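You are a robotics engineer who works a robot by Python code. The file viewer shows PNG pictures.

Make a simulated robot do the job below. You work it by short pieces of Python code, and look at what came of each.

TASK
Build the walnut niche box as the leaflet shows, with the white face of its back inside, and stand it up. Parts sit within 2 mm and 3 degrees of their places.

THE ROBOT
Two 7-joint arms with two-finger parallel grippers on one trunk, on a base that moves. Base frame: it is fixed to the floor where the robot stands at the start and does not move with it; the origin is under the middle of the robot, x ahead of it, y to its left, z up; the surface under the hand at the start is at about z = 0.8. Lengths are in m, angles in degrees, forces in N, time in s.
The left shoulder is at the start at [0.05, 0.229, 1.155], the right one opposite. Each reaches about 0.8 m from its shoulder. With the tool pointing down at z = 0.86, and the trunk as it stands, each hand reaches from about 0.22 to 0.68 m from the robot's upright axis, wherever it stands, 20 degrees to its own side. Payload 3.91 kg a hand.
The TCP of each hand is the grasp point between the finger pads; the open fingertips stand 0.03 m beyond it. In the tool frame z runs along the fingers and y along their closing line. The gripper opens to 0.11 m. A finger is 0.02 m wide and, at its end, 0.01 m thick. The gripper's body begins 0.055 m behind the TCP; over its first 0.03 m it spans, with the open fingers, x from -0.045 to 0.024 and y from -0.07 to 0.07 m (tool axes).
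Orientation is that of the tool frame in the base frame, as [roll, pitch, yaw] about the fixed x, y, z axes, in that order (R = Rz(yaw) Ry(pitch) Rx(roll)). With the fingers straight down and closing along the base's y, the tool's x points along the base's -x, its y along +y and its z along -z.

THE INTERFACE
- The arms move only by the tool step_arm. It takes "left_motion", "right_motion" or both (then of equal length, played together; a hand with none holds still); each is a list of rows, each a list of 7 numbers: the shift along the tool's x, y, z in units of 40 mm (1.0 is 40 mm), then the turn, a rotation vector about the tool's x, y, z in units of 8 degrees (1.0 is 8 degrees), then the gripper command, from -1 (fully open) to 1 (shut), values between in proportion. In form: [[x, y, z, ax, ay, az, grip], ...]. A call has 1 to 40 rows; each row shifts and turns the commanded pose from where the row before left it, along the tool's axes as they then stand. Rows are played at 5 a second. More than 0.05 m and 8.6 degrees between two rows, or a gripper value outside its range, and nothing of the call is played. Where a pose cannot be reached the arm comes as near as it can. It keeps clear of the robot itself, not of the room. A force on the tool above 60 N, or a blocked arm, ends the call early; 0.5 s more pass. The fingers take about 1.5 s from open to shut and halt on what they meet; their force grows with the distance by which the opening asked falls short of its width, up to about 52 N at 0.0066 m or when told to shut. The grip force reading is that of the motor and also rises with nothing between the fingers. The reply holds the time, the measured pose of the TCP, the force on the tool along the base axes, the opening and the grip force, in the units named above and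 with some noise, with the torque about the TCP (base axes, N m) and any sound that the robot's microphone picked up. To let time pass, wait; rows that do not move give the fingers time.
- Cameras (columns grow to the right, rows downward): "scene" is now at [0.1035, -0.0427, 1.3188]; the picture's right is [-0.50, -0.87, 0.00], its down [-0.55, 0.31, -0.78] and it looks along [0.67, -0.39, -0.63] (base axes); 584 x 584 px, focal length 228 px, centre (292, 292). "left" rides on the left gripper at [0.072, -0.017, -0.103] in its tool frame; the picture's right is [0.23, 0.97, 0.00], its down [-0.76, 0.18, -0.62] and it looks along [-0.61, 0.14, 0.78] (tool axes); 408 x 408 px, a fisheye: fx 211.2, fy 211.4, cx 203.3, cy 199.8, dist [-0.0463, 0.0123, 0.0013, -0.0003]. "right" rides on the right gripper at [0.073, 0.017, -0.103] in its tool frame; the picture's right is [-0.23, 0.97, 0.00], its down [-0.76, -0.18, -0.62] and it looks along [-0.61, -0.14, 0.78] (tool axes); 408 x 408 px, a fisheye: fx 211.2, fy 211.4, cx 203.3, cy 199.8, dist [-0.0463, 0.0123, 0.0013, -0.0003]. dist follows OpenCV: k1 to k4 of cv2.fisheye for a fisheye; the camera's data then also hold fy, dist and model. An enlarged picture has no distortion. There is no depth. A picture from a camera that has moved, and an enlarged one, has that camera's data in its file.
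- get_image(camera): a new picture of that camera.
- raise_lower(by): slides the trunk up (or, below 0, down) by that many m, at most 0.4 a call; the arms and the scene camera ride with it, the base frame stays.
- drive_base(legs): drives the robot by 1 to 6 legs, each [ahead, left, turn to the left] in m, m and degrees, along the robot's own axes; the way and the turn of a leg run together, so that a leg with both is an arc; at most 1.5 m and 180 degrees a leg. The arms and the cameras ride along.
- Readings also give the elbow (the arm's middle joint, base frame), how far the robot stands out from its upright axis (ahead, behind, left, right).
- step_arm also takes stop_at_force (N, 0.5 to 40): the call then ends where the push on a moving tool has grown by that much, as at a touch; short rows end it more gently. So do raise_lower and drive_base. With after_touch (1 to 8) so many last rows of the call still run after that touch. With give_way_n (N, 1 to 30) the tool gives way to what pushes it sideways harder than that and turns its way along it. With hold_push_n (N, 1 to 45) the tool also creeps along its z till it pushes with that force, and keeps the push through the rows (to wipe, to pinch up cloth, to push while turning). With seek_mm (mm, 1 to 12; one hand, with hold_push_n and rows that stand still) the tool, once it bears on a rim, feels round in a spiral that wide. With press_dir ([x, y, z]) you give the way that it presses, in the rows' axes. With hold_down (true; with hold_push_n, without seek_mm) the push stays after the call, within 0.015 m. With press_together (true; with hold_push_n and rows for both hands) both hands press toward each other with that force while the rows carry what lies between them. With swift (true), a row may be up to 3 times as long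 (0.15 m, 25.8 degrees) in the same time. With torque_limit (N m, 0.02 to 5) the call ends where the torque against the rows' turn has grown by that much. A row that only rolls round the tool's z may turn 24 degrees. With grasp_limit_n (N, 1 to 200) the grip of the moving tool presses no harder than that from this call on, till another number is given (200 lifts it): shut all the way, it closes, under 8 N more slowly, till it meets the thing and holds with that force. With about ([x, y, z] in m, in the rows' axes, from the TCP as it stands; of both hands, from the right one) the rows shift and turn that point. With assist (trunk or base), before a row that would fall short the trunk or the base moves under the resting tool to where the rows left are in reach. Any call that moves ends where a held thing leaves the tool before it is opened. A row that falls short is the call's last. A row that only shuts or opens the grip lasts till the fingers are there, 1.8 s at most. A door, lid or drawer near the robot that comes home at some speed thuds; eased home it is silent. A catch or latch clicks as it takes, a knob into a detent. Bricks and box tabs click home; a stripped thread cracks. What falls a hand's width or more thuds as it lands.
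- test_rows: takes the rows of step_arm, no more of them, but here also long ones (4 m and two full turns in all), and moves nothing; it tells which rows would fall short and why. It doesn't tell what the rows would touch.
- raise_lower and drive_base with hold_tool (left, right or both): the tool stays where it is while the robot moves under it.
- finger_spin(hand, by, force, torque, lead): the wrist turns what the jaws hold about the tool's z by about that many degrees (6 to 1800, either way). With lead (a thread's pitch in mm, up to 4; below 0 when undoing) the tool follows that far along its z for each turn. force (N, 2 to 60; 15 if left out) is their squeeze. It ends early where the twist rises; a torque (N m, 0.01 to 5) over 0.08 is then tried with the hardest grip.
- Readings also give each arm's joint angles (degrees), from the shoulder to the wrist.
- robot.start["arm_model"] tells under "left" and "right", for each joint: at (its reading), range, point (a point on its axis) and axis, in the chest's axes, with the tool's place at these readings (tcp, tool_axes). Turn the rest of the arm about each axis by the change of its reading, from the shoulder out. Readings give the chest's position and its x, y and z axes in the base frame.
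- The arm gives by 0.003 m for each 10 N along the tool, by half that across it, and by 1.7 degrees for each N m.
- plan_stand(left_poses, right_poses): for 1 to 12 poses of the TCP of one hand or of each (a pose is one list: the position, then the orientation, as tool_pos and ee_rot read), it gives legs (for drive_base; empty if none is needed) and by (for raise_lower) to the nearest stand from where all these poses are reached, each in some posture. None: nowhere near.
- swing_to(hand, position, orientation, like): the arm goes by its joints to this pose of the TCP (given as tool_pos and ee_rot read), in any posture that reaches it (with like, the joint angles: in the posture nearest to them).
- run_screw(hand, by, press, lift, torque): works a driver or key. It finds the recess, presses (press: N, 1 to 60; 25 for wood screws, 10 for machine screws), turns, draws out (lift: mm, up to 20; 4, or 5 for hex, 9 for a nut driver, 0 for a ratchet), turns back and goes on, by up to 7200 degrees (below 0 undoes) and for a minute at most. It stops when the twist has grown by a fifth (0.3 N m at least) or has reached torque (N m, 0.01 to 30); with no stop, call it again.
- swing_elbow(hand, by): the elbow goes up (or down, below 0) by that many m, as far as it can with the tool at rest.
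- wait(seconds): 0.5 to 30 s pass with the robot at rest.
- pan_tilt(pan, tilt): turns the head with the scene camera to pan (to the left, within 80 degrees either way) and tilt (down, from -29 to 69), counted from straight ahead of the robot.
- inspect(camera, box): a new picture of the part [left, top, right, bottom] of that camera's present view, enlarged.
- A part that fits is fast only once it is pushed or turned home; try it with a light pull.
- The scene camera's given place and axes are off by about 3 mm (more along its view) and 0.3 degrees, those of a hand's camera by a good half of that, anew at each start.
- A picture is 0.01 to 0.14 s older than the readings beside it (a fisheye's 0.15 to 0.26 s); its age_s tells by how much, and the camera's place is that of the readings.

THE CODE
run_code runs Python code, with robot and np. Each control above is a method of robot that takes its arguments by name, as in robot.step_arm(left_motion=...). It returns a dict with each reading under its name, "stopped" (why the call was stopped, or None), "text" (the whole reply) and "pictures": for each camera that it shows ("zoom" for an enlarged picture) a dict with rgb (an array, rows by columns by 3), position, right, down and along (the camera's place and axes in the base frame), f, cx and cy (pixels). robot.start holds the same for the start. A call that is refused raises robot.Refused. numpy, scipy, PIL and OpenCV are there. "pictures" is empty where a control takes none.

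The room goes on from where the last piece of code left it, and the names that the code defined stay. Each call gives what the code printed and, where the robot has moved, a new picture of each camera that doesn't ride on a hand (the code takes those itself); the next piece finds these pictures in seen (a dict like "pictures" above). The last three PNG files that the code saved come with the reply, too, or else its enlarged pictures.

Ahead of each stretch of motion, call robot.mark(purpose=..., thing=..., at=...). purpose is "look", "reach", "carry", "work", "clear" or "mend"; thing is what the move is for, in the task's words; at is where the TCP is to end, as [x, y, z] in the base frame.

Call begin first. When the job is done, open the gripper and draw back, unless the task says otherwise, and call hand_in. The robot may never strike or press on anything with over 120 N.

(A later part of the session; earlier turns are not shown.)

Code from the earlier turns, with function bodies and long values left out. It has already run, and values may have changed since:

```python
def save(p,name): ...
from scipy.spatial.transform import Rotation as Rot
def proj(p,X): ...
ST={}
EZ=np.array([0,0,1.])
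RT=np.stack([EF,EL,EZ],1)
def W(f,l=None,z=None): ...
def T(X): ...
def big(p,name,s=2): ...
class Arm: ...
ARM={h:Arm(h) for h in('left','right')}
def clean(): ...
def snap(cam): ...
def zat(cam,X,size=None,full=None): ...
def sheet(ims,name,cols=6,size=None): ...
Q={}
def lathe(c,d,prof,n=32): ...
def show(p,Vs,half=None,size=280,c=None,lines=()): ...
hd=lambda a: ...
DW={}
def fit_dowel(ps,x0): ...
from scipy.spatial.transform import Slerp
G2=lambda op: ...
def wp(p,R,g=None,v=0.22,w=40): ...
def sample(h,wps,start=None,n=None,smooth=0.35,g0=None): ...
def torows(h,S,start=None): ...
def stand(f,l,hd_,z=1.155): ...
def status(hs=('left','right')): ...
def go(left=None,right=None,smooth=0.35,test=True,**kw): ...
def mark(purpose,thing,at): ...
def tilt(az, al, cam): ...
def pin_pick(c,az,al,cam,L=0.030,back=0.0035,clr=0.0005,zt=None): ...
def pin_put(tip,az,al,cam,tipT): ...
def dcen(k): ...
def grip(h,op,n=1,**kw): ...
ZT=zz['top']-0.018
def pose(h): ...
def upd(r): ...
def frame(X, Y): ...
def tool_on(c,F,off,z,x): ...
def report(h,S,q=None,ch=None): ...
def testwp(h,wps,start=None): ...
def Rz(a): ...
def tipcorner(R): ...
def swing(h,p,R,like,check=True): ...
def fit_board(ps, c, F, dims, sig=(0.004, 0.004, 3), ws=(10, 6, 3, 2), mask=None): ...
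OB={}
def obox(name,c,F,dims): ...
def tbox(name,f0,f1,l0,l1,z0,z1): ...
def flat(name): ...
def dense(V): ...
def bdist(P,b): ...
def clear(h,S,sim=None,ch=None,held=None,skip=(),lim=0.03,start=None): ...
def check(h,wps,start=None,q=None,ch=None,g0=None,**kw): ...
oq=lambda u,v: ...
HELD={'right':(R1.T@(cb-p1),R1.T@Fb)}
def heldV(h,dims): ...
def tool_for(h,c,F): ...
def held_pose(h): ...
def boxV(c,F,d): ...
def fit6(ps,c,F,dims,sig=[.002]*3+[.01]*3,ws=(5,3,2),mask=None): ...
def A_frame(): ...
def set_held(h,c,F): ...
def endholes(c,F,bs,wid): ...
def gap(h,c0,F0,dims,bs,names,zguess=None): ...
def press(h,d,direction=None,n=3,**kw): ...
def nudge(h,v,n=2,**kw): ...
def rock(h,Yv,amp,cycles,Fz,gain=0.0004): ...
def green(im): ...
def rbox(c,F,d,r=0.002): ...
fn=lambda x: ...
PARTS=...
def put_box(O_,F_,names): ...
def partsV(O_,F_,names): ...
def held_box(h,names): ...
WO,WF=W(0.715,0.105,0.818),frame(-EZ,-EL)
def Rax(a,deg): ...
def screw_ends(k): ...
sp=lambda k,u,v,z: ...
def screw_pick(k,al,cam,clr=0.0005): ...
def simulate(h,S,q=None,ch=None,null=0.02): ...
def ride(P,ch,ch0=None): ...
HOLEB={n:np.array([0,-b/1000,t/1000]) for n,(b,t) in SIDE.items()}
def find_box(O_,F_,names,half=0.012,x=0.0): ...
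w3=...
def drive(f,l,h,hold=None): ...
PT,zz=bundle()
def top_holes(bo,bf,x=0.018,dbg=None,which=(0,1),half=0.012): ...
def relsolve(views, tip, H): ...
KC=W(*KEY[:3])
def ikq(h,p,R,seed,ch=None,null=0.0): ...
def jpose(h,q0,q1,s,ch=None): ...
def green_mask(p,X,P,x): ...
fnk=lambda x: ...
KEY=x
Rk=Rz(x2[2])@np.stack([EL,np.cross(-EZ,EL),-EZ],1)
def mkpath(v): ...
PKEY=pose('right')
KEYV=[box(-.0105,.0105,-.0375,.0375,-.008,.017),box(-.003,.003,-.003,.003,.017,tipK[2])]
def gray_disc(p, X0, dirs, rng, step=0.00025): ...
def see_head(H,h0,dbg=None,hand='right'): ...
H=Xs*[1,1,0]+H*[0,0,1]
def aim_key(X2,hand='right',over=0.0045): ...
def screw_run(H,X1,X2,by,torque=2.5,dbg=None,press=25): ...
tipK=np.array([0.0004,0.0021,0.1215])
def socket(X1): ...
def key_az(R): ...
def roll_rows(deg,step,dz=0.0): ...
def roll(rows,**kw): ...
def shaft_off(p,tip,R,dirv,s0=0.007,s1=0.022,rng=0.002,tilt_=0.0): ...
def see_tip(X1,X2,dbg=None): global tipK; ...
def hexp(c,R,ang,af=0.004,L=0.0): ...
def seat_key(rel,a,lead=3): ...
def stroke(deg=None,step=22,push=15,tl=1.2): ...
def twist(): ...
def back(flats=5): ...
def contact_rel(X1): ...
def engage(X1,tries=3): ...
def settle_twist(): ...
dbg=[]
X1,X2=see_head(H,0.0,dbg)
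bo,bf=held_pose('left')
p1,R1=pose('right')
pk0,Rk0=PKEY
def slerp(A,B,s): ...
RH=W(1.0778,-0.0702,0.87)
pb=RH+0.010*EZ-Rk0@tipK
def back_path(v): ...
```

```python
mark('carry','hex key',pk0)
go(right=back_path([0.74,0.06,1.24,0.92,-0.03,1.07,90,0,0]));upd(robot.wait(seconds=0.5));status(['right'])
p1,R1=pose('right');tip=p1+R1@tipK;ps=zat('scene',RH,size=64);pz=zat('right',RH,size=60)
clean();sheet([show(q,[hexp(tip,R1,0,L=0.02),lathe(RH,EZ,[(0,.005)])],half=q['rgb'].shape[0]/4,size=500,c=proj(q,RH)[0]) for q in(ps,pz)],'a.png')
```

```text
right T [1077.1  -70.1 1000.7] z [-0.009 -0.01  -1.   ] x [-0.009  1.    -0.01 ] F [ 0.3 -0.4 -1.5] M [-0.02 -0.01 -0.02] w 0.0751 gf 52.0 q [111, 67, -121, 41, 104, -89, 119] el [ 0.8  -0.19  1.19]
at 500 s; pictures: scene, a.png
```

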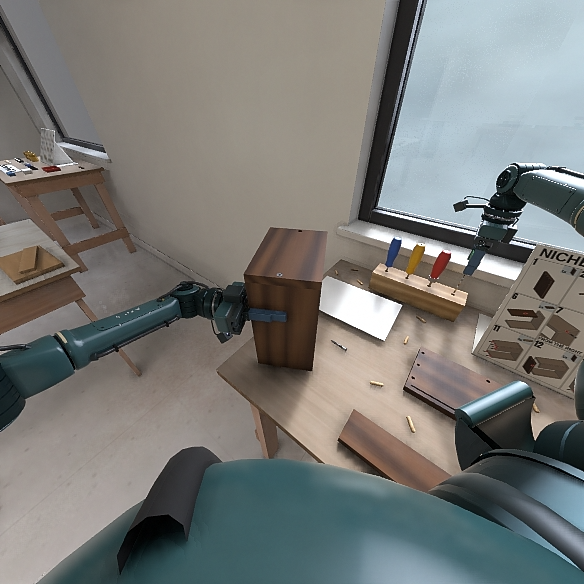

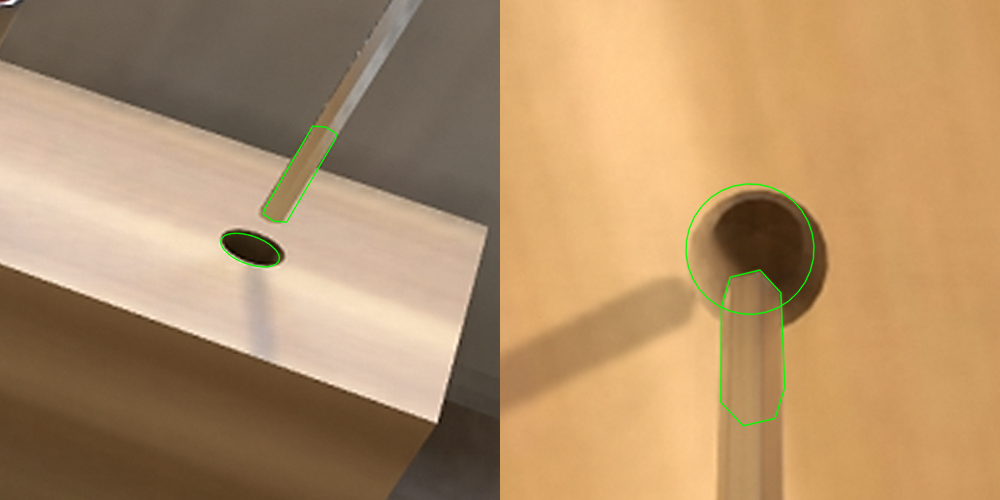

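```python
RH=RH+W(0.0006,-0.0006,0);pd=RH-Rk0@tipK
go(right=[wp(pd+0.003*EZ,Rk0,v=0.03),wp(pd-0.012*EZ,Rk0,v=0.025)],smooth=0.1,stop_at_force=5)
if not ST['stopped']:
    go(right=[wp(pd-0.056*EZ,Rk0,v=0.08)],smooth=0.2);print(np.round(T(ST['right_force']),1))
    go(right=[wp(pd-0.068*EZ,Rk0,v=0.02)],smooth=0,stop_at_force=4)
status(['right'])
if pose('right')[0][2]<0.932:
    p1,R1=pose('right');mark('clear','hex key',p1+0.06*EZ);grip('right',0.10)
    go(right=[wp(p1+0.065*EZ,R1,v=0.1)])
ps=zat('scene',KC,size=64);clean();save(ps,'a.png')
```

```text
[-0.2  0.  -0.7]
>>  stopped in row 3 (right hand): the force on the tool changed by as much as was asked; the commanded pose now lies on the row's line, as far along as the tool got
right T [1076.7  -70.   928. ] z [ 0.004 -0.005 -1.   ] x [ 0.002  1.    -0.005] F [-0.3 -0.3  1.4] M [-0.02 -0.02  0.02] w 0.0751 gf 51.8 q [99, 68, -118, 42, 107, -79, 120] el [ 0.81 -0.2   1.17]
at 506 s; pictures: scene, a.png
```

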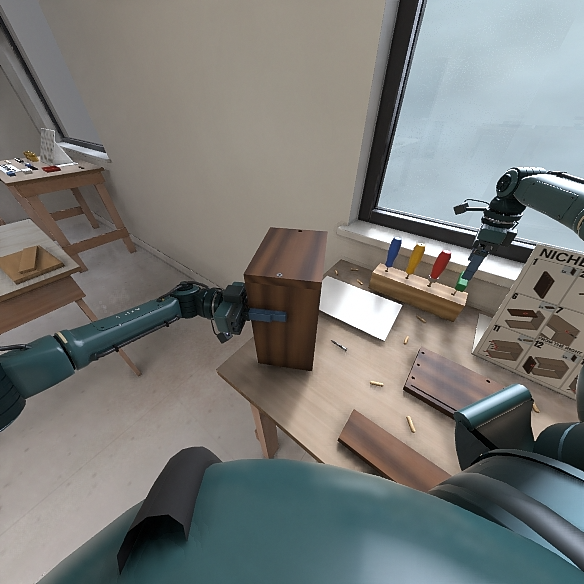

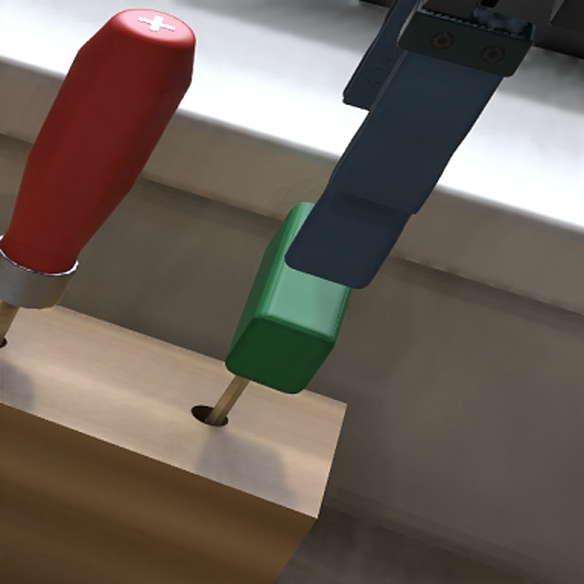

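```python
obox('key',KC,Rz(KEY[3])@RT,KEY[4:7])
full=snap('scene')
for k in(4,5,8,9,10,3,2,1):
    pz=zat('scene',dcen(k),full=full);x,e=fit_dowel([pz],DW[k]);print(k,np.round(x*[1000,1000,1],1),np.round((x-DW[k])*[1000,1000,1],1),round(e,2))
    if k in(4,5): DW[k]=x
clean()
N=(0.15,0.0,0);chN=stand(*N);H1=WO+WF@HOLEB['t1'];H2=WO+WF@HOLEB['t2']
p1,R1=pose('right');q0=np.array(ST['right_joint angles'])
for cam in(1,-1):
    p,R,tipT,dT=pin_pick(dcen(4),DW[4][2],45,cam,back=0.0033,clr=0.0003)
    w=[wp(p1+W(-0.10,0.0,0.01),slerp(R1,R,0.3),G2(0.06)),wp(p+W(-0.02,0,0.06),R,G2(0.026)),wp(p,R),wp(p+W(-0.03,0,0.06),R)]
    print('cam',cam);s=check('right',w);testwp('right',w)
    for az in(30,60,90,120):
        p2,R2=pin_put(H2,az,45,cam,tipT);s2=simulate('right',sample('right',[wp(p2+0.05*EZ,R2),wp(p2,R2)],start=ride((p+W(-0.03,0,0.2),R),chN)),s['q'][-1],chN)
        print('   az',az,round(s2['err']*1000),round(s2['margin']),np.round(s2['q'][-1]),round(s2['elbow'][:,2].min(),2))
```

```text
4 [991.5 -23.9  69.1] [2.2 0.3 0. ] 0.26
5 [881.  -13.3   1.9] [2.  0.6 0. ] 0.25
8 [706.3   3.  -65.4] [1.6 0.7 0.1] 0.12
9 [664.6 -87.3  38.3] [1.6 0.8 0.3] 0.12
10 [ 658.1 -241.9   19.6] [-0.1  0.   3.3] 0.29
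3 [1048.5  206.    60.7] [ 2.6  0.5 -0.2] 0.21
2 [1051.   304.3   44.8] [2.8 0.5 0.5] 0.2
1 [1112.5  257.7  -61.2] [ 2.7  0.4 -0.4] 0.1
cam 1
right n 12 err 0.0 margin 10 elbow z min 1.12 q end [100, 107, -121, 100, 109, -28, 145]
right clear: body-leaflet -5@8, body-key 13@8, body-rack 24@8, finger-table 24@8, finger-key 26@0
right every row is in reach
   az 30 1108 0 [-66. 147.  96. 144. 164. 115. 172.] 1.14
   az 60 1183 0 [-66. 147. 106. 144. 164. 115. 172.] 1.14
   az 90 1320 0 [-66. 147.  55. 111.  29. -12.  66.] 1.14
   az 120 728 0 [-58. 147.  23. 108. 164.  -9. 172.] 1.14
cam -1
right n 25 err 0.0 margin 17 elbow z min 1.13 q end [92, 106, -116, 100, 113, -25, -37]
right clear: body-key 0@21, body-leaflet 1@22, finger-drivers 16@4, finger-table 23@22, body-rack 26@22, finger-key 28@0
right every row is in reach
   az 30 174 0 [-15. -23. -46. 100. -37. -65. 172.] 0.86
   az 60 0 1 [  9. -15. -47. 102.   6. -75. 168.] 0.87
   az 90 0 2 [ 54.   7. -79.  92.  64. -51. 167.] 0.98
   az 120 0 14 [ 63.  -0. -83.  69. 102. -61. 117.] 1.02
at 506 s; pictures: scene, 1042_zoom.png, 1043_zoom.png, 1044_zoom.png
```

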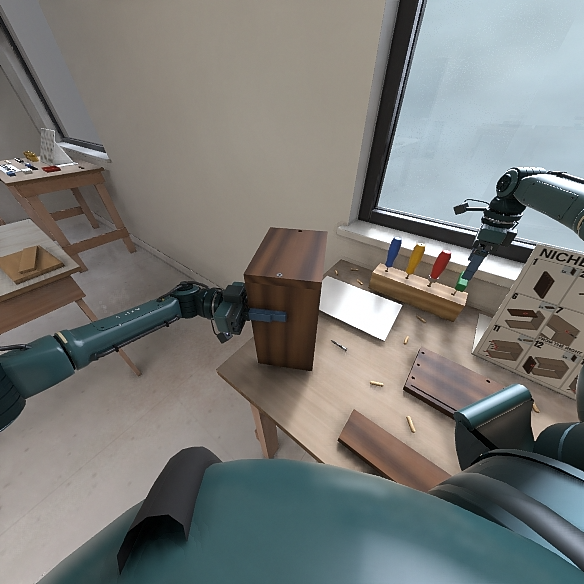

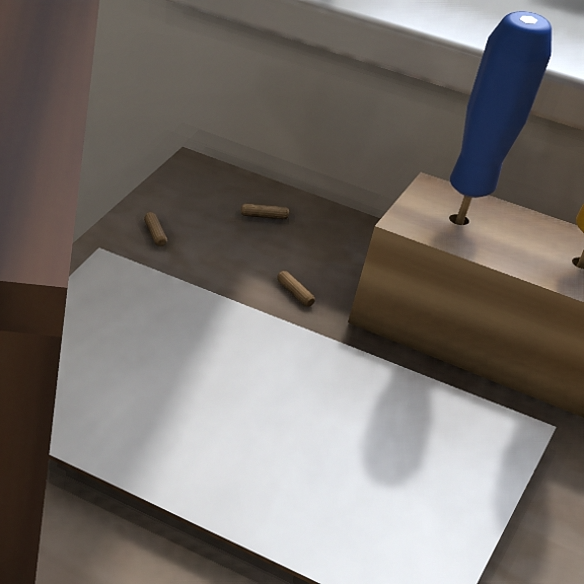

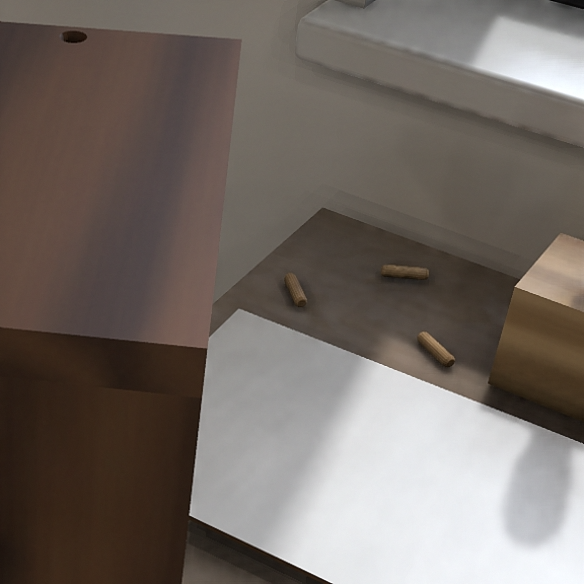

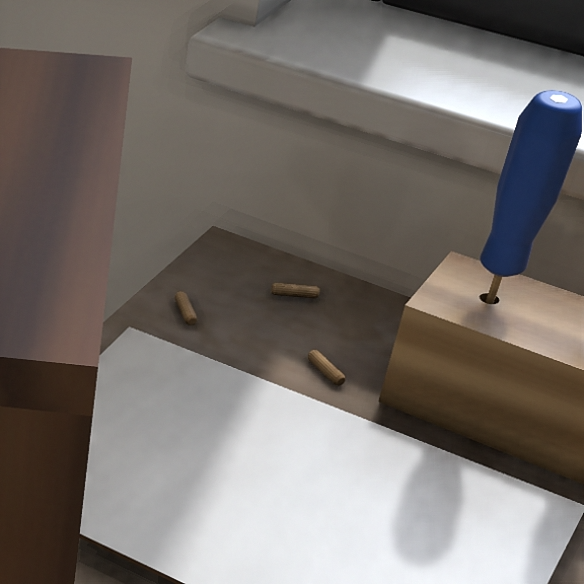

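```python
import inspect as _insp, types
fs=[k for k,v in globals().items() if isinstance(v,types.FunctionType)]
import dis
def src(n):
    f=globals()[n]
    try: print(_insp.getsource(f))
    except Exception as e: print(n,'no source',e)
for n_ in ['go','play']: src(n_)
p=snap('scene'); big(p,'now.png',2)
status()
print(HOLEB); print(PARTS); print(HELD); print(WO,WF); print(DW); print(OB.keys())
```

```text
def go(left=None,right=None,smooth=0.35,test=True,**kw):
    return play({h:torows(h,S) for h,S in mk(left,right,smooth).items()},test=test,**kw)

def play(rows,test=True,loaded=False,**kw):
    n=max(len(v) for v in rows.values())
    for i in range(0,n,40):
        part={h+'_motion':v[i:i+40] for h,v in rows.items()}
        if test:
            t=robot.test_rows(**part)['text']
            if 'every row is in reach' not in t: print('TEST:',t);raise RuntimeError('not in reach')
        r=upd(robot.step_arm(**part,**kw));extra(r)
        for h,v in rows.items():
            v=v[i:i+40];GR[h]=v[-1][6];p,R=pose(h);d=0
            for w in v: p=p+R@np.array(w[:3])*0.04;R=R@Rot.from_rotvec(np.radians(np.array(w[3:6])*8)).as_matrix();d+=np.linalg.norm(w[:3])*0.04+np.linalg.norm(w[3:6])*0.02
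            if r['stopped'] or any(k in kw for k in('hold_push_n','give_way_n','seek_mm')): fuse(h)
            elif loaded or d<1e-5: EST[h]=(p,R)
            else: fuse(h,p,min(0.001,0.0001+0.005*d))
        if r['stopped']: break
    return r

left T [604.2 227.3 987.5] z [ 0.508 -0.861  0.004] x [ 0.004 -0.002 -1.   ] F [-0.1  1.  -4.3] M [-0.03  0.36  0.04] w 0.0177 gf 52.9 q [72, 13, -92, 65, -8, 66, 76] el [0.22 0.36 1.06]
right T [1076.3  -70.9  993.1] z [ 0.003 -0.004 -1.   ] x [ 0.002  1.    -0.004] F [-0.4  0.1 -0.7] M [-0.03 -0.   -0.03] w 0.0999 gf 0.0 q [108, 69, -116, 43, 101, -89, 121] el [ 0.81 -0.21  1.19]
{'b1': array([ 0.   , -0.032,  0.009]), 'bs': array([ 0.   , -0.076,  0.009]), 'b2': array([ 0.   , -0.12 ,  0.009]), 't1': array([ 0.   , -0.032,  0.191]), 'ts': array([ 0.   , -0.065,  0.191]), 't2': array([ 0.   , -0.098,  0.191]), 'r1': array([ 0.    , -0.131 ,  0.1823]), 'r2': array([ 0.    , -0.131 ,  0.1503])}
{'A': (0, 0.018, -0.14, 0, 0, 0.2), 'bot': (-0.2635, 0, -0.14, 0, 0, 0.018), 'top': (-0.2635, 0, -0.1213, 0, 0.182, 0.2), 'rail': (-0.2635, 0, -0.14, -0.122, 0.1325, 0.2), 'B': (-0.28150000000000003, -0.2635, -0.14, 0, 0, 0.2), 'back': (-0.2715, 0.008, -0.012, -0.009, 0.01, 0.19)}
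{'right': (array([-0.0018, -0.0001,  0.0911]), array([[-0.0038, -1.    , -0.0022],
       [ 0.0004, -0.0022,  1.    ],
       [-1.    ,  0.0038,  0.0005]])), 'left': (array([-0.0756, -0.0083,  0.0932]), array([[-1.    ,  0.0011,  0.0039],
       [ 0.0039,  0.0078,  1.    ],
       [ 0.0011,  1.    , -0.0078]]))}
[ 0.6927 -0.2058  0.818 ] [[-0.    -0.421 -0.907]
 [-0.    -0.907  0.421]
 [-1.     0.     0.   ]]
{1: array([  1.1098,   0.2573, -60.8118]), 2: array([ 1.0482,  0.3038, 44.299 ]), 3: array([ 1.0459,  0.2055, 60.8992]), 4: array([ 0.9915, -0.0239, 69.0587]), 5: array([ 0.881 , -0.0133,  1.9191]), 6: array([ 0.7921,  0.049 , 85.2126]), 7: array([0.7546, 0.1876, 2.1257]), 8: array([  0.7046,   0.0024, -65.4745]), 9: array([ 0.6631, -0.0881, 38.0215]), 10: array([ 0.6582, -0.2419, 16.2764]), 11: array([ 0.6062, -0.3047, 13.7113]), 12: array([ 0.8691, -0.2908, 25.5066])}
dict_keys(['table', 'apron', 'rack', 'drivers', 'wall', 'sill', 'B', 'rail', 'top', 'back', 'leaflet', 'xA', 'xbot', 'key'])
at 506 s; pictures: now.png
```

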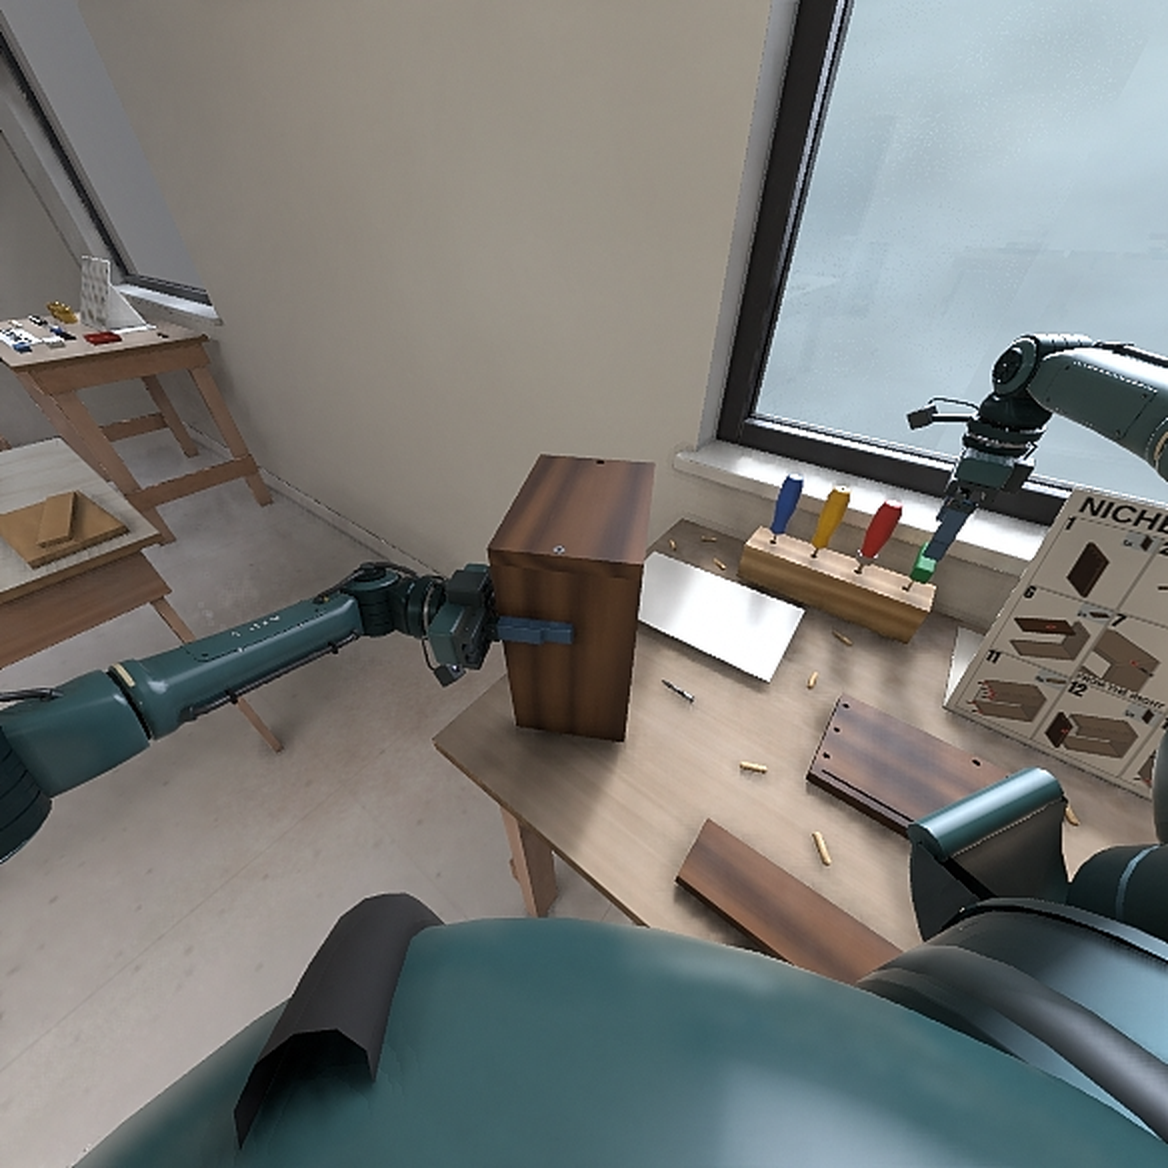

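```python
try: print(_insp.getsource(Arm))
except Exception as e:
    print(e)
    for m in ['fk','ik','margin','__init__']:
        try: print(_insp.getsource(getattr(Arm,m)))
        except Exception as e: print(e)
for j in robot.start['arm_model']['left']['joints'] if 'joints' in robot.start['arm_model']['left'] else robot.start['arm_model']['left']: print(j)
for w in w3: print(np.round(T(w['p']),3),np.round(T(w['R'][:,2]),2),np.round(T(w['R'][:,0]),2),w['v'],w['w'])
print(list(ST.keys()))
print({k:np.round(T(v)*1000,1).tolist() for k,v in PT.items()})
print({k:np.round(np.array(v),4).tolist() for k,v in Q.items()})
```

```text
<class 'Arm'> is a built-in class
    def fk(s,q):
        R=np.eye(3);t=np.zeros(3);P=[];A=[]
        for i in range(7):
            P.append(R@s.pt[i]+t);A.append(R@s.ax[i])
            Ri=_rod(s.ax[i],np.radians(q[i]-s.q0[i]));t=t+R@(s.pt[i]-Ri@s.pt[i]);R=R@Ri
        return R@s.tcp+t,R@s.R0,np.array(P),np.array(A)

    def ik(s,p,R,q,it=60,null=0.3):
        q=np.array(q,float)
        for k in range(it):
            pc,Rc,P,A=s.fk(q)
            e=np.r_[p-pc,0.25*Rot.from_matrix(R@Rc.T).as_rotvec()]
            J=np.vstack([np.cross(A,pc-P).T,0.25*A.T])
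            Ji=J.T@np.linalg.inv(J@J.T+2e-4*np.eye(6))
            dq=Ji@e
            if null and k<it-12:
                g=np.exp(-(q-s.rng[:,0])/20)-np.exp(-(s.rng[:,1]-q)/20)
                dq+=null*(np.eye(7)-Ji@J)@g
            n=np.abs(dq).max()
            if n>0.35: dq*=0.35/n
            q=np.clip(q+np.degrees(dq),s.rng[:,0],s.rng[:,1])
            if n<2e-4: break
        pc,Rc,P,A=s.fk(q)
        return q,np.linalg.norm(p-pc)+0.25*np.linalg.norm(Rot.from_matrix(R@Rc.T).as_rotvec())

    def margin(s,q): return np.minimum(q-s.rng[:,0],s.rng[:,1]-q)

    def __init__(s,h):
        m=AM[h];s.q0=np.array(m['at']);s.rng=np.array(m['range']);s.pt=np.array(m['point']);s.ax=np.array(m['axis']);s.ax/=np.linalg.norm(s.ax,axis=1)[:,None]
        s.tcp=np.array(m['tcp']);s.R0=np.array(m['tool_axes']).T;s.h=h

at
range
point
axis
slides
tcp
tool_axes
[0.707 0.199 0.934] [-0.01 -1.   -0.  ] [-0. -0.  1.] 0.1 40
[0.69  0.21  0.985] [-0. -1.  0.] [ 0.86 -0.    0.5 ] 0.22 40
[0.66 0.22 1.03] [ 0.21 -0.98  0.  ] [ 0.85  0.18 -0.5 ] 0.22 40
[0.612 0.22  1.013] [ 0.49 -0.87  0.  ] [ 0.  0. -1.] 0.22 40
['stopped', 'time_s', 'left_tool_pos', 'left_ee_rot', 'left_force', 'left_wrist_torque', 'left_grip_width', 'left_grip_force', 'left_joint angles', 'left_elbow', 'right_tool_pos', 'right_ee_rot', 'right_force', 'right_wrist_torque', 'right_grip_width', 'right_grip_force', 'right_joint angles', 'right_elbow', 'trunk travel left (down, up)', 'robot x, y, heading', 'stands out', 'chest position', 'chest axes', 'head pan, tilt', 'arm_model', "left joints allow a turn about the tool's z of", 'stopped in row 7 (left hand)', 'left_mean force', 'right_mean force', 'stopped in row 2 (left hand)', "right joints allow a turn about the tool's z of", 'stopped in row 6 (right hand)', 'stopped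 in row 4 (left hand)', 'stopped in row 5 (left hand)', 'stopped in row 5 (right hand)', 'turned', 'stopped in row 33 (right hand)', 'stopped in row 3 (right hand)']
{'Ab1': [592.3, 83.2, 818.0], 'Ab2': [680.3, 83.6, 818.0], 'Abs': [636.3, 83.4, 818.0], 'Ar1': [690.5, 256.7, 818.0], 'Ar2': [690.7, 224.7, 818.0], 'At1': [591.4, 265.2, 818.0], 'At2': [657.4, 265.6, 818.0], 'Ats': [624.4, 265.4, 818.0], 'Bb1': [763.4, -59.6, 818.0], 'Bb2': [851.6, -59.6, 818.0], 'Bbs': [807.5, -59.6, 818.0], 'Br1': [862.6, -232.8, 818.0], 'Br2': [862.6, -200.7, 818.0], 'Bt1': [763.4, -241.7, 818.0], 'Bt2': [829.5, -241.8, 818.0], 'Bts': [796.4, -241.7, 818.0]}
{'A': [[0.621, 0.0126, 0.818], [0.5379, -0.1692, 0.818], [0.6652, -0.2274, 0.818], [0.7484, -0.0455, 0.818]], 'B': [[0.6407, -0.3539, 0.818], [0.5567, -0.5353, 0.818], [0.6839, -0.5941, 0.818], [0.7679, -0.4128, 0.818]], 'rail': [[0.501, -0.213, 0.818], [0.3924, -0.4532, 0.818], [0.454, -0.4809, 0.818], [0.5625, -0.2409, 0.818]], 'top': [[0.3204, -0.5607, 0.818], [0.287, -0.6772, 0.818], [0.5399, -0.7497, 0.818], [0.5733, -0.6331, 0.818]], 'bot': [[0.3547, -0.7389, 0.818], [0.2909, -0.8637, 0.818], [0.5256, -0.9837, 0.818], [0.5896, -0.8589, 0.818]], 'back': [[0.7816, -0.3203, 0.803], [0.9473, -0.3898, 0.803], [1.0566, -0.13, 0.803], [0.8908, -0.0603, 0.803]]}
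at 506 s; pictures: none, as the robot has not moved
```

```python
print(ARM['left'].rng.tolist(),ARM['right'].rng.tolist(),ST['trunk travel left (down, up)'])
bo,bf=held_pose('left');print(np.round(T(bo),4),np.round(T(bf.T),3))
cA=bo+bf@[0.009,-0.07,0.1];ps=zat('scene',cA,size=130);ps2=zat('scene',bo+bf@[-0.13,-0.07,0.009],size=140)
ims=[show(ps,partsV(bo,bf,['A']),size=560,half=ps['rgb'].shape[0]/2,c=[ps['rgb'].shape[0]/2]*2),show(ps2,partsV(bo,bf,['bot']),size=560,half=ps2['rgb'].shape[0]/2,c=[ps2['rgb'].shape[0]/2]*2)]
clean();sheet(ims,'a.png')
```

```text
[[-66.0, 170.0], [-23.0, 147.0], [-147.0, 147.0], [2.0, 144.0], [-164.0, 164.0], [-115.0, 115.0], [-172.0, 172.0]] [[-66.0, 170.0], [-23.0, 147.0], [-147.0, 147.0], [2.0, 144.0], [-164.0, 164.0], [-115.0, 115.0], [-172.0, 172.0]] [-0.375, 0.128]
[0.6441 0.1429 1.0634] [[-0.     0.003  1.   ]
 [ 0.515 -0.857  0.003]
 [ 0.857  0.515 -0.001]]
at 506 s; pictures: a.png
```

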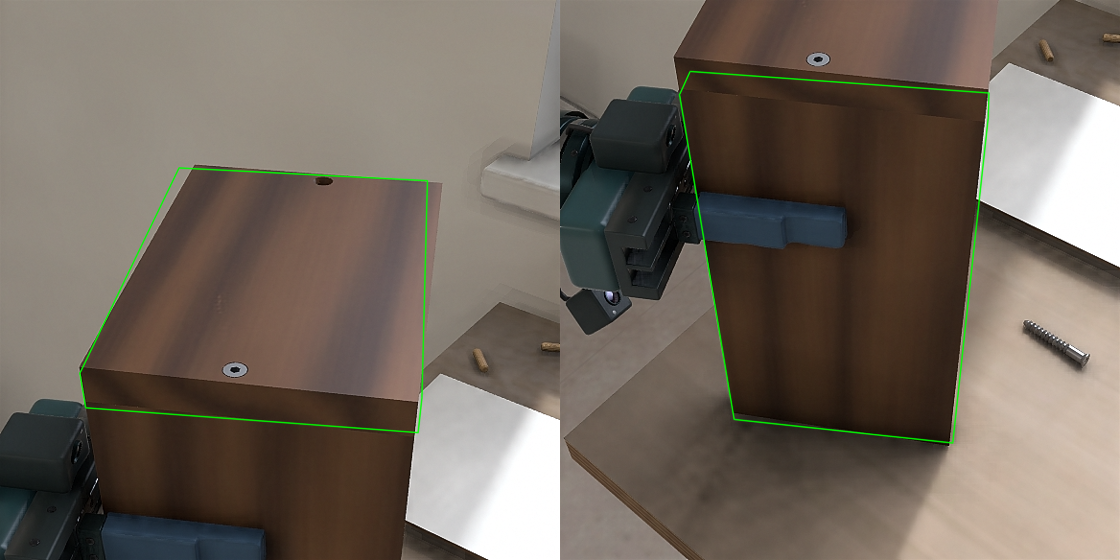

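```python
def wframe(azf):  # A down, front facing azimuth azf
    return frame(-EZ,-hd(azf))
def foot(O_,F_): return np.round(T(np.array([O_+F_@[0,y,z] for y,z in((0,0),(-.14,0),(-.14,.2),(0,.2))]))[:,:2],3).tolist()
def reach(h,p,R,ch,seed):
    c,C=ch;q,e=ARM[h].ik(C.T@(p-c),C.T@R,seed,it=80,null=0.2);return q,e,ARM[h].margin(q).min(),c+C@ARM[h].fk(q)[2][3]
def rp(name,h,p,R,ch,seed):
    q,e,m,el=reach(h,p,R,ch,seed);print('%-14s'%name,h,'err %.0f margin %.0f'%(e*1000,m),np.round(q).astype(int).tolist(),'el',np.round(T(el),2));return q
Ct=Q['top'];cT=Ct.mean(0)-0.009*EZ;dTop=(Ct[2]+Ct[3]-Ct[0]-Ct[1]);dTop/=np.linalg.norm(dTop);azT=np.degrees(np.arctan2(*T(dTop)[[1,0]]));print(T(cT),azT)
for st_,azf,Oc in(((0.10,-0.05,0),105,(0.715,0.15)),((0.10,-0.05,0),90,(0.715,0.105)),((0.08,-0.08,-10),105,(0.715,0.15)),((0.15,0.0,0),90,(0.715,0.105))):
    ch=stand(*st_,1.12);F1=wframe(azf);O1=W(*Oc,0.818);print(st_,azf,foot(O1,F1))
    rp('set down','left',*tool_for('left',O1,F1),ch,[50,30,-60,50,-30,60,-117])
    # right hand: grip of the overhanging near end
    R_=tool_on(np.zeros(3),np.eye(3),[0,0,0],hd(azT),hd(azT+90))[1]
    for l_ in(-0.45,-0.40): rp('end grip','right',W(0.46,l_,0.809),R_,ch,[0,30,0,90,0,0,0])
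    rp('drag start','right',W(0.63,-0.42,0.84),tilt(azT,42,-1),ch,[30,30,-30,70,0,0,0])
    rp('top insert','left',O1+F1@[-0.2635+0.022-0.03,-0.065,0.191],tool_on(O1,F1,[0,0,0],[1,0,0],[0,1,0])[1],ch,[60,40,-70,60,-70,70,0])
```

```text
[ 0.666  -0.4132  0.809 ] 8.91200153922133
(0.1, -0.05, 0) 105 [[0.715, 0.15], [0.679, 0.285], [0.486, 0.233], [0.522, 0.098]]
set down       left err 0 margin 35 [53, 42, -57, 42, -20, 80, -106] el [0.35 0.38 0.98]
end grip       right err 0 margin 19 [-47, 52, 5, 108, 52, 31, 83] el [ 0.03 -0.52  0.97]
end grip       right err 0 margin 23 [-43, 49, -2, 114, 62, 29, 67] el [ 0.02 -0.51  0.96]
drag start     right err 0 margin 42 [26, 65, -36, 102, 51, -48, 23] el [ 0.23 -0.55  1.  ]
top insert     left err 0 margin 19 [124, 49, -103, 106, -65, 96, -19] el [0.33 0.4  1.24]
(0.1, -0.05, 0) 90 [[0.715, 0.105], [0.715, 0.245], [0.515, 0.245], [0.515, 0.105]]
set down       left err 30 margin 17 [62, 29, -57, 22, -29, 98, -106] el [0.4  0.31 1.  ]
end grip       right err 0 margin 19 [-47, 52, 5, 108, 52, 31, 83] el [ 0.03 -0.52  0.97]
end grip       right err 0 margin 23 [-43, 49, -2, 114, 62, 29, 67] el [ 0.02 -0.51  0.96]
drag start     right err 0 margin 42 [26, 65, -36, 102, 51, -48, 23] el [ 0.23 -0.55  1.  ]
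top insert     left err 0 margin 19 [124, 49, -104, 104, -66, 96, -36] el [0.33 0.4  1.24]
(0.08, -0.08, -10) 105 [[0.715, 0.15], [0.679, 0.285], [0.486, 0.233], [0.522, 0.098]]
set down       left err 0 margin 30 [45, 54, -50, 40, -16, 85, -108] el [0.36 0.35 0.99]
end grip       right err 0 margin 37 [-14, 58, -28, 107, 71, 28, 65] el [ 0.02 -0.57  0.95]
end grip       right err 0 margin 33 [-18, 46, -21, 111, 72, 19, 53] el [ 0.   -0.52  0.9 ]
drag start     right err 0 margin 53 [47, 46, -54, 91, 48, -53, 21] el [ 0.23 -0.55  0.97]
top insert     left err 0 margin 10 [125, 67, -101, 110, -70, 105, -20] el [0.33 0.39 1.2 ]
(0.15, 0.0, 0) 90 [[0.715, 0.105], [0.715, 0.245], [0.515, 0.245], [0.515, 0.105]]
set down       left err 0 margin 32 [55, 37, -63, 47, -21, 83, -106] el [0.42 0.4  0.98]
end grip       right err 0 margin 12 [-54, 39, 21, 104, 15, 33, 118] el [ 0.02 -0.43  0.97]
end grip       right err 0 margin 11 [-55, 40, 15, 111, 28, 30, 100] el [ 0.02 -0.43  0.97]
drag start     right err 0 margin 37 [11, 80, -30, 107, 59, -35, 23] el [ 0.23 -0.53  1.06]
top insert     left err 0 margin 21 [125, 46, -100, 114, -62, 94, -23] el [0.39 0.44 1.25]
at 506 s; pictures: none, as the robot has not moved
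```

```python
CU=np.array([-0.12275,-0.07,0.1])   # middle of the U in box axes
def box_at(f,l,azf,inv=False):
    F=frame(EZ if inv else -EZ,-hd(azf));return W(f,l,ZT+0.14075)-F@CU,F
def flip_path(P0,P1,sgn,n=30,lift=0.05,end=0.006):
    # roll 180 deg about the box's Y, with yaw and shift spread over the way
    (O0,F0),(O1,F1)=P0,P1;c0=O0+F0@CU;c1=O1+F1@CU;out=[]
    D=Rot.from_matrix(F1@(F0@Rax([0,1,0],180*sgn)).T).as_rotvec()
    for k in range(1,n+1):
        t=k/n;u=np.clip((t-0.07)/0.86,0,1);s=0.6*u+0.4*(3*u*u-2*u**3);s=np.clip(s,0,1)
        F=Rot.from_rotvec(D*s).as_matrix()@F0@Rax([0,1,0],180*sgn*s);c=c0+(c1-c0)*s
        b=min(t,1-t)/0.22;c=c+EZ*(lift*np.sin(np.pi/2*min(b,1))+end*t)
        out.append((c-F@CU,F))
    return out
def hand_path(path,held,g=1.0):
    ct,Ft=held;return [(O-(F@Ft.T)@ct,F@Ft.T,g) for O,F in path]
def held_of(off,z,x):
    p,R=tool_on(np.zeros(3),np.eye(3),off,z,x);return (-R.T@p,R.T)
def lowest(path,names): return np.array([min(V[:,2].min() for V in partsV(O,F,names))-ZT for O,F in path])
OB.pop('xA',None);OB.pop('xbot',None)
P0=held_pose('left')
for azf,c_ in((140,(0.635,0.19)),(135,(0.635,0.19)),(150,(0.635,0.18))):
    P1=box_at(*c_,azf);print(azf,foot(*P1))
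    for sg in(1,-1):
        path=flip_path(P0,P1,sg);S=hand_path(path,HELD['left']);print(sg,np.round(T(path[14][1][:,0]),2),end=' ');s=report('left',S)
        if s['err']<0.003: clear('left',S,s,held=held_box('left',['A','bot']));print(np.round(lowest(path,['A','bot'])*1000))
```

```text
140 [[0.753, 0.222], [0.646, 0.312], [0.517, 0.158], [0.624, 0.068]]
1 [-0.76 -0.65  0.  ] left n 30 err 0.0 margin 22 elbow z min 0.95 q end [50, -1, -57, 44, -45, 61, -101]
left clear: held-table 6@29, body-table 10@18
[12. 23. 26. 27. 26. 24. 21. 19. 20. 25. 32. 43. 57. 74. 93. 74. 58. 44. 34. 27. 23. 22. 24. 28. 31. 32. 31. 29. 18.  6.]
-1 [ 0.76  0.65 -0.  ] left n 30 err 240.8 margin 0 elbow z min 1.06 q end [85, -9, -147, 50, 74, 66, 172]
135 [[0.755, 0.211], [0.656, 0.31], [0.515, 0.169], [0.614, 0.07]]
1 [-0.79 -0.62  0.  ] left n 30 err 0.0 margin 17 elbow z min 0.96 q end [55, -6, -59, 31, -42, 70, -105]
left clear: held-table 6@29, body-table 10@18
[12. 23. 26. 27. 26. 24. 21. 19. 20. 25. 32. 43. 57. 74. 93. 74. 58. 44. 34. 27. 23. 22. 24. 28. 31. 32. 31. 29. 18.  6.]
-1 [ 0.79  0.62 -0.  ] left n 30 err 272.7 margin 0 elbow z min 1.06 q end [82, -11, -147, 41, 69, 70, 172]
150 [[0.746, 0.232], [0.624, 0.302], [0.524, 0.128], [0.646, 0.058]]
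1 [-0.7  -0.71  0.  ] left n 30 err 0.0 margin 29 elbow z min 0.93 q end [41, 6, -54, 64, -52, 45, -94]
left clear: held-table 6@29, body-table 10@18
[12. 23. 26. 27. 26. 24. 21. 19. 20. 25. 32. 43. 57. 74. 93. 74. 58. 44. 34. 27. 23. 22. 24. 28. 31. 32. 31. 29. 18.  6.]
-1 [ 0.7   0.71 -0.  ] left n 30 err 154.9 margin 0 elbow z min 1.06 q end [89, -4, -147, 65, 83, 59, 172]
at 506 s; pictures: none, as the robot has not moved
```

```python
def sim2(path,HL,HR,ch,verbose=True):
    out=[]
    for h,H_,seed in(('left',HL,[50,20,-57,60,-40,60,-100]),('right',HR,[50,40,-57,100,-40,40,100])):
        S=hand_path(path,H_);q0,e,m,el=reach(h,S[0][0],S[0][1],ch,seed);s=simulate(h,S,q0,ch,null=0.1);out.append(s)
        if verbose: print('  ',h,'err %.0f margin %.0f'%(s['err']*1000,s['margin']),np.round(s['q'][[0,len(S)//2,-1]]).astype(int).tolist(),'el z',round(s['elbow'][:,2].min(),2));clear(h,S,s,ch)
    return out
gLt=held_of([-0.092,-0.1213+0.047,0.191],[0,1,0],[-1,0,0]);gLb=held_of([-0.092,-0.14+0.047,0.009],[0,1,0],[-1,0,0])
gRt=held_of([-0.092,-0.047,0.191],[0,-1,0],[-1,0,0]);gRb=held_of([-0.092,-0.047,0.009],[0,-1,0],[-1,0,0])
for M3 in((0.285,0.02,52),(0.28,-0.02,55)):
  ch=stand(*M3,1.15);print('stand',M3)
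  rp('key','right',PKEY,Rk,ch,[105,68,-120,42,105,-85,120])
  for azf in(140,):
    P1=box_at(0.635,0.19,azf);Pi=box_at(0.635,0.19,azf,True);path=[P1]+flip_path(P1,Pi,-1,lift=0.07);print(np.round(T(path[15][1][:,0]),2))
    for nm,a_,b_ in(('L top, R bottom',gLt,gRb),('L bottom, R top',gLb,gRt)):
        print(' ',nm);sim2(path,a_,b_,ch)
    Hs=Pi[0]+Pi[1]@[0.018,-0.065,0.191];print('hole',np.round(T(Hs),3))
    for dz in(0.035,0.0):rp('drive','right',Hs+(0.1215+dz)*EZ,Rk,ch,[120,50,-100,100,-70,100,0])
```

```text
stand (0.285, 0.02, 52)
Traceback (most recent call last):
  File "code127", line 11, in <module>
    rp('key','right',PKEY,Rk,ch,[105,68,-120,42,105,-85,120])
    ~~^^^^^^^^^^^^^^^^^^^^^^^^^^^^^^^^^^^^^^^^^^^^^^^^^^^^^^^
  File "code125", line 7, in rp
    q,e,m,el=reach(h,p,R,ch,seed);print('%-14s'%name,h,'err %.0f margin %.0f'%(e*1000,m),np.round(q).astype(int).tolist(),'el',np.round(T(el),2));return q
             ~~~~~^^^^^^^^^^^^^^^
  File "code125", line 5, in reach
    c,C=ch;q,e=ARM[h].ik(C.T@(p-c),C.T@R,seed,it=80,null=0.2);return q,e,ARM[h].margin(q).min(),c+C@ARM[h].fk(q)[2][3]
                              ~^~
ValueError: setting an array element with a sequence. The requested array has an inhomogeneous shape after 2 dimensions. The detected shape was (2, 3) + inhomogeneous part.
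at 506 s; pictures: none, as the robot has not moved
```

```python
print(np.round(T(PKEY[0]),4),np.round(T(PKEY[1].T),2))
for M3 in((0.285,0.02,52),(0.28,-0.02,55)):
  ch=stand(*M3,1.15);print('stand',M3)
  rp('key','right',*PKEY,ch,[105,68,-120,42,105,-85,120])
  for azf in(140,):
    P1=box_at(0.635,0.19,azf);Pi=box_at(0.635,0.19,azf,True);path=[P1]+flip_path(P1,Pi,-1,lift=0.07);print(np.round(T(path[15][1][:,0]),2))
    for nm,a_,b_ in(('L top, R bottom',gLt,gRb),('L bottom, R top',gLb,gRt)):
        print(' ',nm);sim2(path,a_,b_,ch)
    Hs=Pi[0]+Pi[1]@[0.018,-0.065,0.191];print('hole',np.round(T(Hs),3))
    for dz in(0.035,0.0):rp('drive','right',Hs+(0.1215+dz)*EZ,Rk,ch,[120,50,-100,100,-70,100,0])
```

```text
[ 1.0749 -0.0708  0.9279] [[-0.  1. -0.]
 [ 1.  0.  0.]
 [ 0. -0. -1.]]
stand (0.285, 0.02, 52)
key            right err 0 margin 29 [82, 73, -85, 45, 90, -86, 114] el [ 0.79 -0.17  1.14]
[-0.64 -0.77 -0.  ]
  L top, R bottom
   left err 0 margin 18 [[38, 22, -86, 110, -64, 6, -77], [80, 22, -89, 118, 14, -5, -24], [78, 14, -105, 84, 34, 27, 43]] el z 0.92
left clear: all > 30
   right err 0 margin 11 [[21, 49, -32, 84, -36, 72, -97], [15, 75, -51, 111, -9, 56, -32], [14, 92, -55, 128, 3, 53, 47]] el z 0.96
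right clear: all > 30
  L bottom, R top
   left err 0 margin 17 [[45, 13, -69, 77, -40, 35, -95], [50, 24, -89, 105, -12, 11, -28], [49, 26, -88, 122, 34, -5, 16]] el z 0.94
left clear: all > 30
   right err 0 margin 10 [[-30, 54, 0, 118, -38, 66, -103], [-18, 79, 14, 127, -13, 54, 4], [36, 61, -49, 93, -20, 64, 81]] el z 0.98
right clear: all > 30
hole [0.697 0.256 1.081]
drive          right err 0 margin 11 [137, 34, -107, 84, -53, 104, 10] el [ 0.73 -0.03  1.34]
drive          right err 0 margin 14 [133, 36, -106, 89, -56, 101, 13] el [ 0.75 -0.03  1.32]
stand (0.28, -0.02, 55)
key            right err 0 margin 29 [82, 73, -85, 44, 90, -86, 116] el [ 0.8  -0.19  1.14]
[-0.64 -0.77 -0.  ]
  L top, R bottom
   left err 0 margin 24 [[36, 21, -78, 106, -59, 17, -81], [82, 22, -91, 112, -2, 5, -6], [75, 11, -100, 73, 16, 33, 59]] el z 0.91
left clear: all > 30
   right err 0 margin 13 [[24, 47, -32, 80, -36, 71, -97], [18, 73, -51, 109, -10, 54, -30], [17, 89, -55, 126, 3, 49, 50]] el z 0.96
right clear: all > 30
  L bottom, R top
   left err 0 margin 23 [[49, 9, -69, 66, -35, 44, -99], [54, 23, -90, 98, -10, 19, -26], [61, 26, -96, 116, 31, 5, 27]] el z 0.95
left clear: all > 30
   right err 0 margin 11 [[-25, 54, -4, 117, -38, 62, -101], [1, 84, -7, 125, -7, 50, -2], [39, 60, -52, 89, -19, 62, 81]] el z 0.98
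right clear: all > 30
hole [0.697 0.256 1.081]
drive          right err 0 margin 11 [135, 31, -109, 77, -54, 104, 9] el [ 0.73 -0.03  1.34]
drive          right err 0 margin 14 [132, 34, -108, 83, -57, 101, 12] el [ 0.74 -0.03  1.32]
at 506 s; pictures: none, as the robot has not moved
```

```python
P1=box_at(0.635,0.19,140);O1,F1=P1;put_box(O1,F1,['A','bot'])
Ht1,Ht2=[O1+F1@HOLEB[k] for k in('t1','t2')];print(np.round(T(Ht1),3),np.round(T(Ht2),3))
for S1 in((0.08,-0.10,0),(0.05,-0.12,0),(0.08,-0.12,-10)):
    ch=stand(*S1,1.13);print('stand',S1)
    R_=tool_on(np.zeros(3),np.eye(3),[0,0,0],hd(azT),hd(azT+90))[1]
    rp('end grip','right',W(0.46,-0.445,0.809),R_,ch,[0,30,0,90,0,0,0])
    rp('drag start','right',W(0.63,-0.42,0.84),tilt(azT,42,-1),ch,[30,30,-30,70,0,0,0])
    for sx in(1,-1): rp('top insert','left',O1+F1@[-0.2635+0.022-0.03,-0.065,0.191],tool_on(O1,F1,[0,0,0],[1,0,0],[0,sx,0])[1],ch,[60,40,-70,60,-70,70,0])
    for k in(9,10,11):
        for cam in(1,-1):
            p,R,tipT,dT=pin_pick(dcen(k),DW[k][2],42,cam);q=rp('pick %d cam %d'%(k,cam),'right',p,R,ch,[40,40,-40,70,40,-40,-100*cam])
    for az in(20,50,80):
        for cam in(1,-1):
            p,R,tipT,dT=pin_pick(dcen(9),DW[9][2],42,cam);rp('put az %d cam %d'%(az,cam),'right',*pin_put(Ht2,az,42,cam,tipT),ch,[40,40,-40,70,40,-40,100*cam])
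```

```text
[0.606 0.096 0.818] [0.555 0.138 0.818]
stand (0.08, -0.1, 0)
end grip       right err 0 margin 30 [-36, 51, -8, 111, 66, 30, 64] el [ 0.03 -0.57  0.96]
drag start     right err 0 margin 43 [30, 56, -39, 101, 43, -54, 27] el [ 0.24 -0.58  0.98]
top insert     left err 0 margin 20 [119, 39, -106, 86, -68, 95, 4] el [0.35 0.31 1.25]
top insert     left err 5 margin 0 [139, 29, -139, 86, -46, 78, 172] el [0.32 0.27 1.33]
pick 9 cam 1   right err 0 margin 38 [76, 24, -99, 88, 47, -40, -134] el [ 0.41 -0.44  1.06]
pick 9 cam -1  right err 0 margin 47 [61, 24, -78, 88, 43, -50, 31] el [ 0.39 -0.44  0.99]
pick 10 cam 1  right err 0 margin 43 [63, 43, -85, 101, 34, -53, -123] el [ 0.34 -0.53  1.02]
pick 10 cam -1 right err 0 margin 43 [52, 42, -70, 101, 32, -58, 48] el [ 0.33 -0.52  0.99]
pick 11 cam 1  right err 0 margin 30 [54, 57, -78, 114, 30, -54, -123] el [ 0.28 -0.58  1.02]
pick 11 cam -1 right err 0 margin 30 [44, 55, -66, 114, 30, -56, 51] el [ 0.27 -0.57  1.  ]
put az 20 cam 1 right err 0 margin 6 [59, -17, -87, 74, 12, -77, 74] el [ 0.38 -0.22  0.98]
put az 20 cam -1 right err 0 margin 6 [61, -17, -90, 74, 15, -76, -104] el [ 0.38 -0.22  0.99]
put az 50 cam 1 right err 0 margin 19 [61, -4, -86, 82, 30, -54, 44] el [ 0.4  -0.29  0.98]
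put az 50 cam -1 right err 0 margin 19 [70, -4, -95, 82, 34, -49, -126] el [ 0.42 -0.29  1.02]
put az 80 cam 1 right err 0 margin 22 [67, -1, -86, 71, 77, -39, -13] el [ 0.42 -0.3   1.01]
put az 80 cam -1 right err 78 margin 0 [78, -2, -102, 71, 90, -27, -172] el [ 0.43 -0.3   1.06]
stand (0.05, -0.12, 0)
end grip       right err 0 margin 35 [-29, 45, -9, 109, 68, 23, 59] el [ 0.01 -0.57  0.93]
drag start     right err 0 margin 49 [37, 50, -43, 95, 42, -55, 27] el [ 0.24 -0.58  0.97]
top insert     left err 0 margin 19 [117, 37, -107, 77, -69, 96, -3] el [0.33 0.28 1.24]
top insert     left err 1 margin 0 [129, 33, -127, 77, -56, 86, 172] el [0.32 0.26 1.29]
pick 9 cam 1   right err 0 margin 33 [78, 18, -101, 78, 54, -37, -139] el [ 0.39 -0.43  1.06]
pick 9 cam -1  right err 0 margin 41 [63, 18, -79, 78, 47, -48, 27] el [ 0.37 -0.43  1.  ]
pick 10 cam 1  right err 0 margin 48 [67, 37, -87, 93, 36, -51, -124] el [ 0.34 -0.52  1.03]
pick 10 cam -1 right err 0 margin 51 [56, 36, -72, 93, 34, -56, 47] el [ 0.32 -0.51  0.99]
pick 11 cam 1  right err 0 margin 37 [59, 51, -81, 107, 32, -53, -123] el [ 0.28 -0.58  1.02]
pick 11 cam -1 right err 0 margin 37 [48, 49, -67, 107, 31, -57, 50] el [ 0.27 -0.57  0.99]
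put az 20 cam 1 right err 0 margin 1 [61, -22, -87, 62, 15, -70, 72] el [ 0.35 -0.21  1.  ]
put az 20 cam -1 right err 0 margin 1 [63, -22, -89, 62, 18, -70, -106] el [ 0.35 -0.21  1.  ]
put az 50 cam 1 right err 0 margin 14 [64, -9, -85, 71, 34, -49, 40] el [ 0.37 -0.28  1.  ]
put az 50 cam -1 right err 0 margin 14 [72, -9, -96, 71, 39, -44, -131] el [ 0.39 -0.28  1.03]
put az 80 cam 1 right err 0 margin 15 [68, -8, -84, 57, 84, -40, -24] el [ 0.38 -0.29  1.02]
put az 80 cam -1 right err 136 margin 0 [71, -7, -90, 58, 90, -36, -172] el [ 0.39 -0.29  1.03]
stand (0.08, -0.12, -10)
end grip       right err 0 margin 35 [-16, 48, -25, 109, 71, 23, 56] el [ 0.01 -0.57  0.92]
drag start     right err 0 margin 51 [45, 41, -53, 93, 41, -56, 25] el [ 0.24 -0.57  0.97]
top insert     left err 0 margin 15 [122, 58, -105, 96, -72, 100, 7] el [0.37 0.32 1.22]
top insert     left err 26 margin 0 [148, 47, -145, 96, -55, 82, 172] el [0.34 0.29 1.31]
pick 9 cam 1   right err 0 margin 29 [78, 6, -103, 74, 56, -36, -142] el [ 0.38 -0.42  1.06]
pick 9 cam -1  right err 0 margin 30 [64, 7, -82, 74, 48, -47, 25] el [ 0.36 -0.42  1.  ]
pick 10 cam 1  right err 0 margin 47 [70, 26, -91, 91, 38, -51, -125] el [ 0.33 -0.52  1.03]
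pick 10 cam -1 right err 0 margin 48 [59, 25, -77, 91, 34, -56, 45] el [ 0.32 -0.51  0.98]
pick 11 cam 1  right err 0 margin 39 [64, 40, -88, 105, 33, -53, -124] el [ 0.28 -0.58  1.02]
pick 11 cam -1 right err 0 margin 39 [53, 39, -73, 105, 31, -58, 47] el [ 0.26 -0.57  0.98]
put az 20 cam 1 right err 133 margin 0 [56, -23, -89, 61, 12, -70, 68] el [ 0.34 -0.26  0.98]
put az 20 cam -1 right err 133 margin 0 [57, -23, -90, 61, 13, -70, -111] el [ 0.34 -0.26  0.98]
put az 50 cam 1 right err 0 margin 3 [61, -20, -87, 67, 34, -48, 35] el [ 0.36 -0.28  0.99]
put az 50 cam -1 right err 0 margin 3 [69, -20, -97, 67, 40, -43, -136] el [ 0.37 -0.28  1.03]
put az 80 cam 1 right err 0 margin 2 [81, -21, -111, 52, -59, 27, 145] el [ 0.39 -0.27  1.08]
put az 80 cam -1 right err 155 margin 0 [69, -19, -90, 53, 90, -38, -172] el [ 0.37 -0.28  1.03]
at 506 s; pictures: none, as the robot has not moved
```

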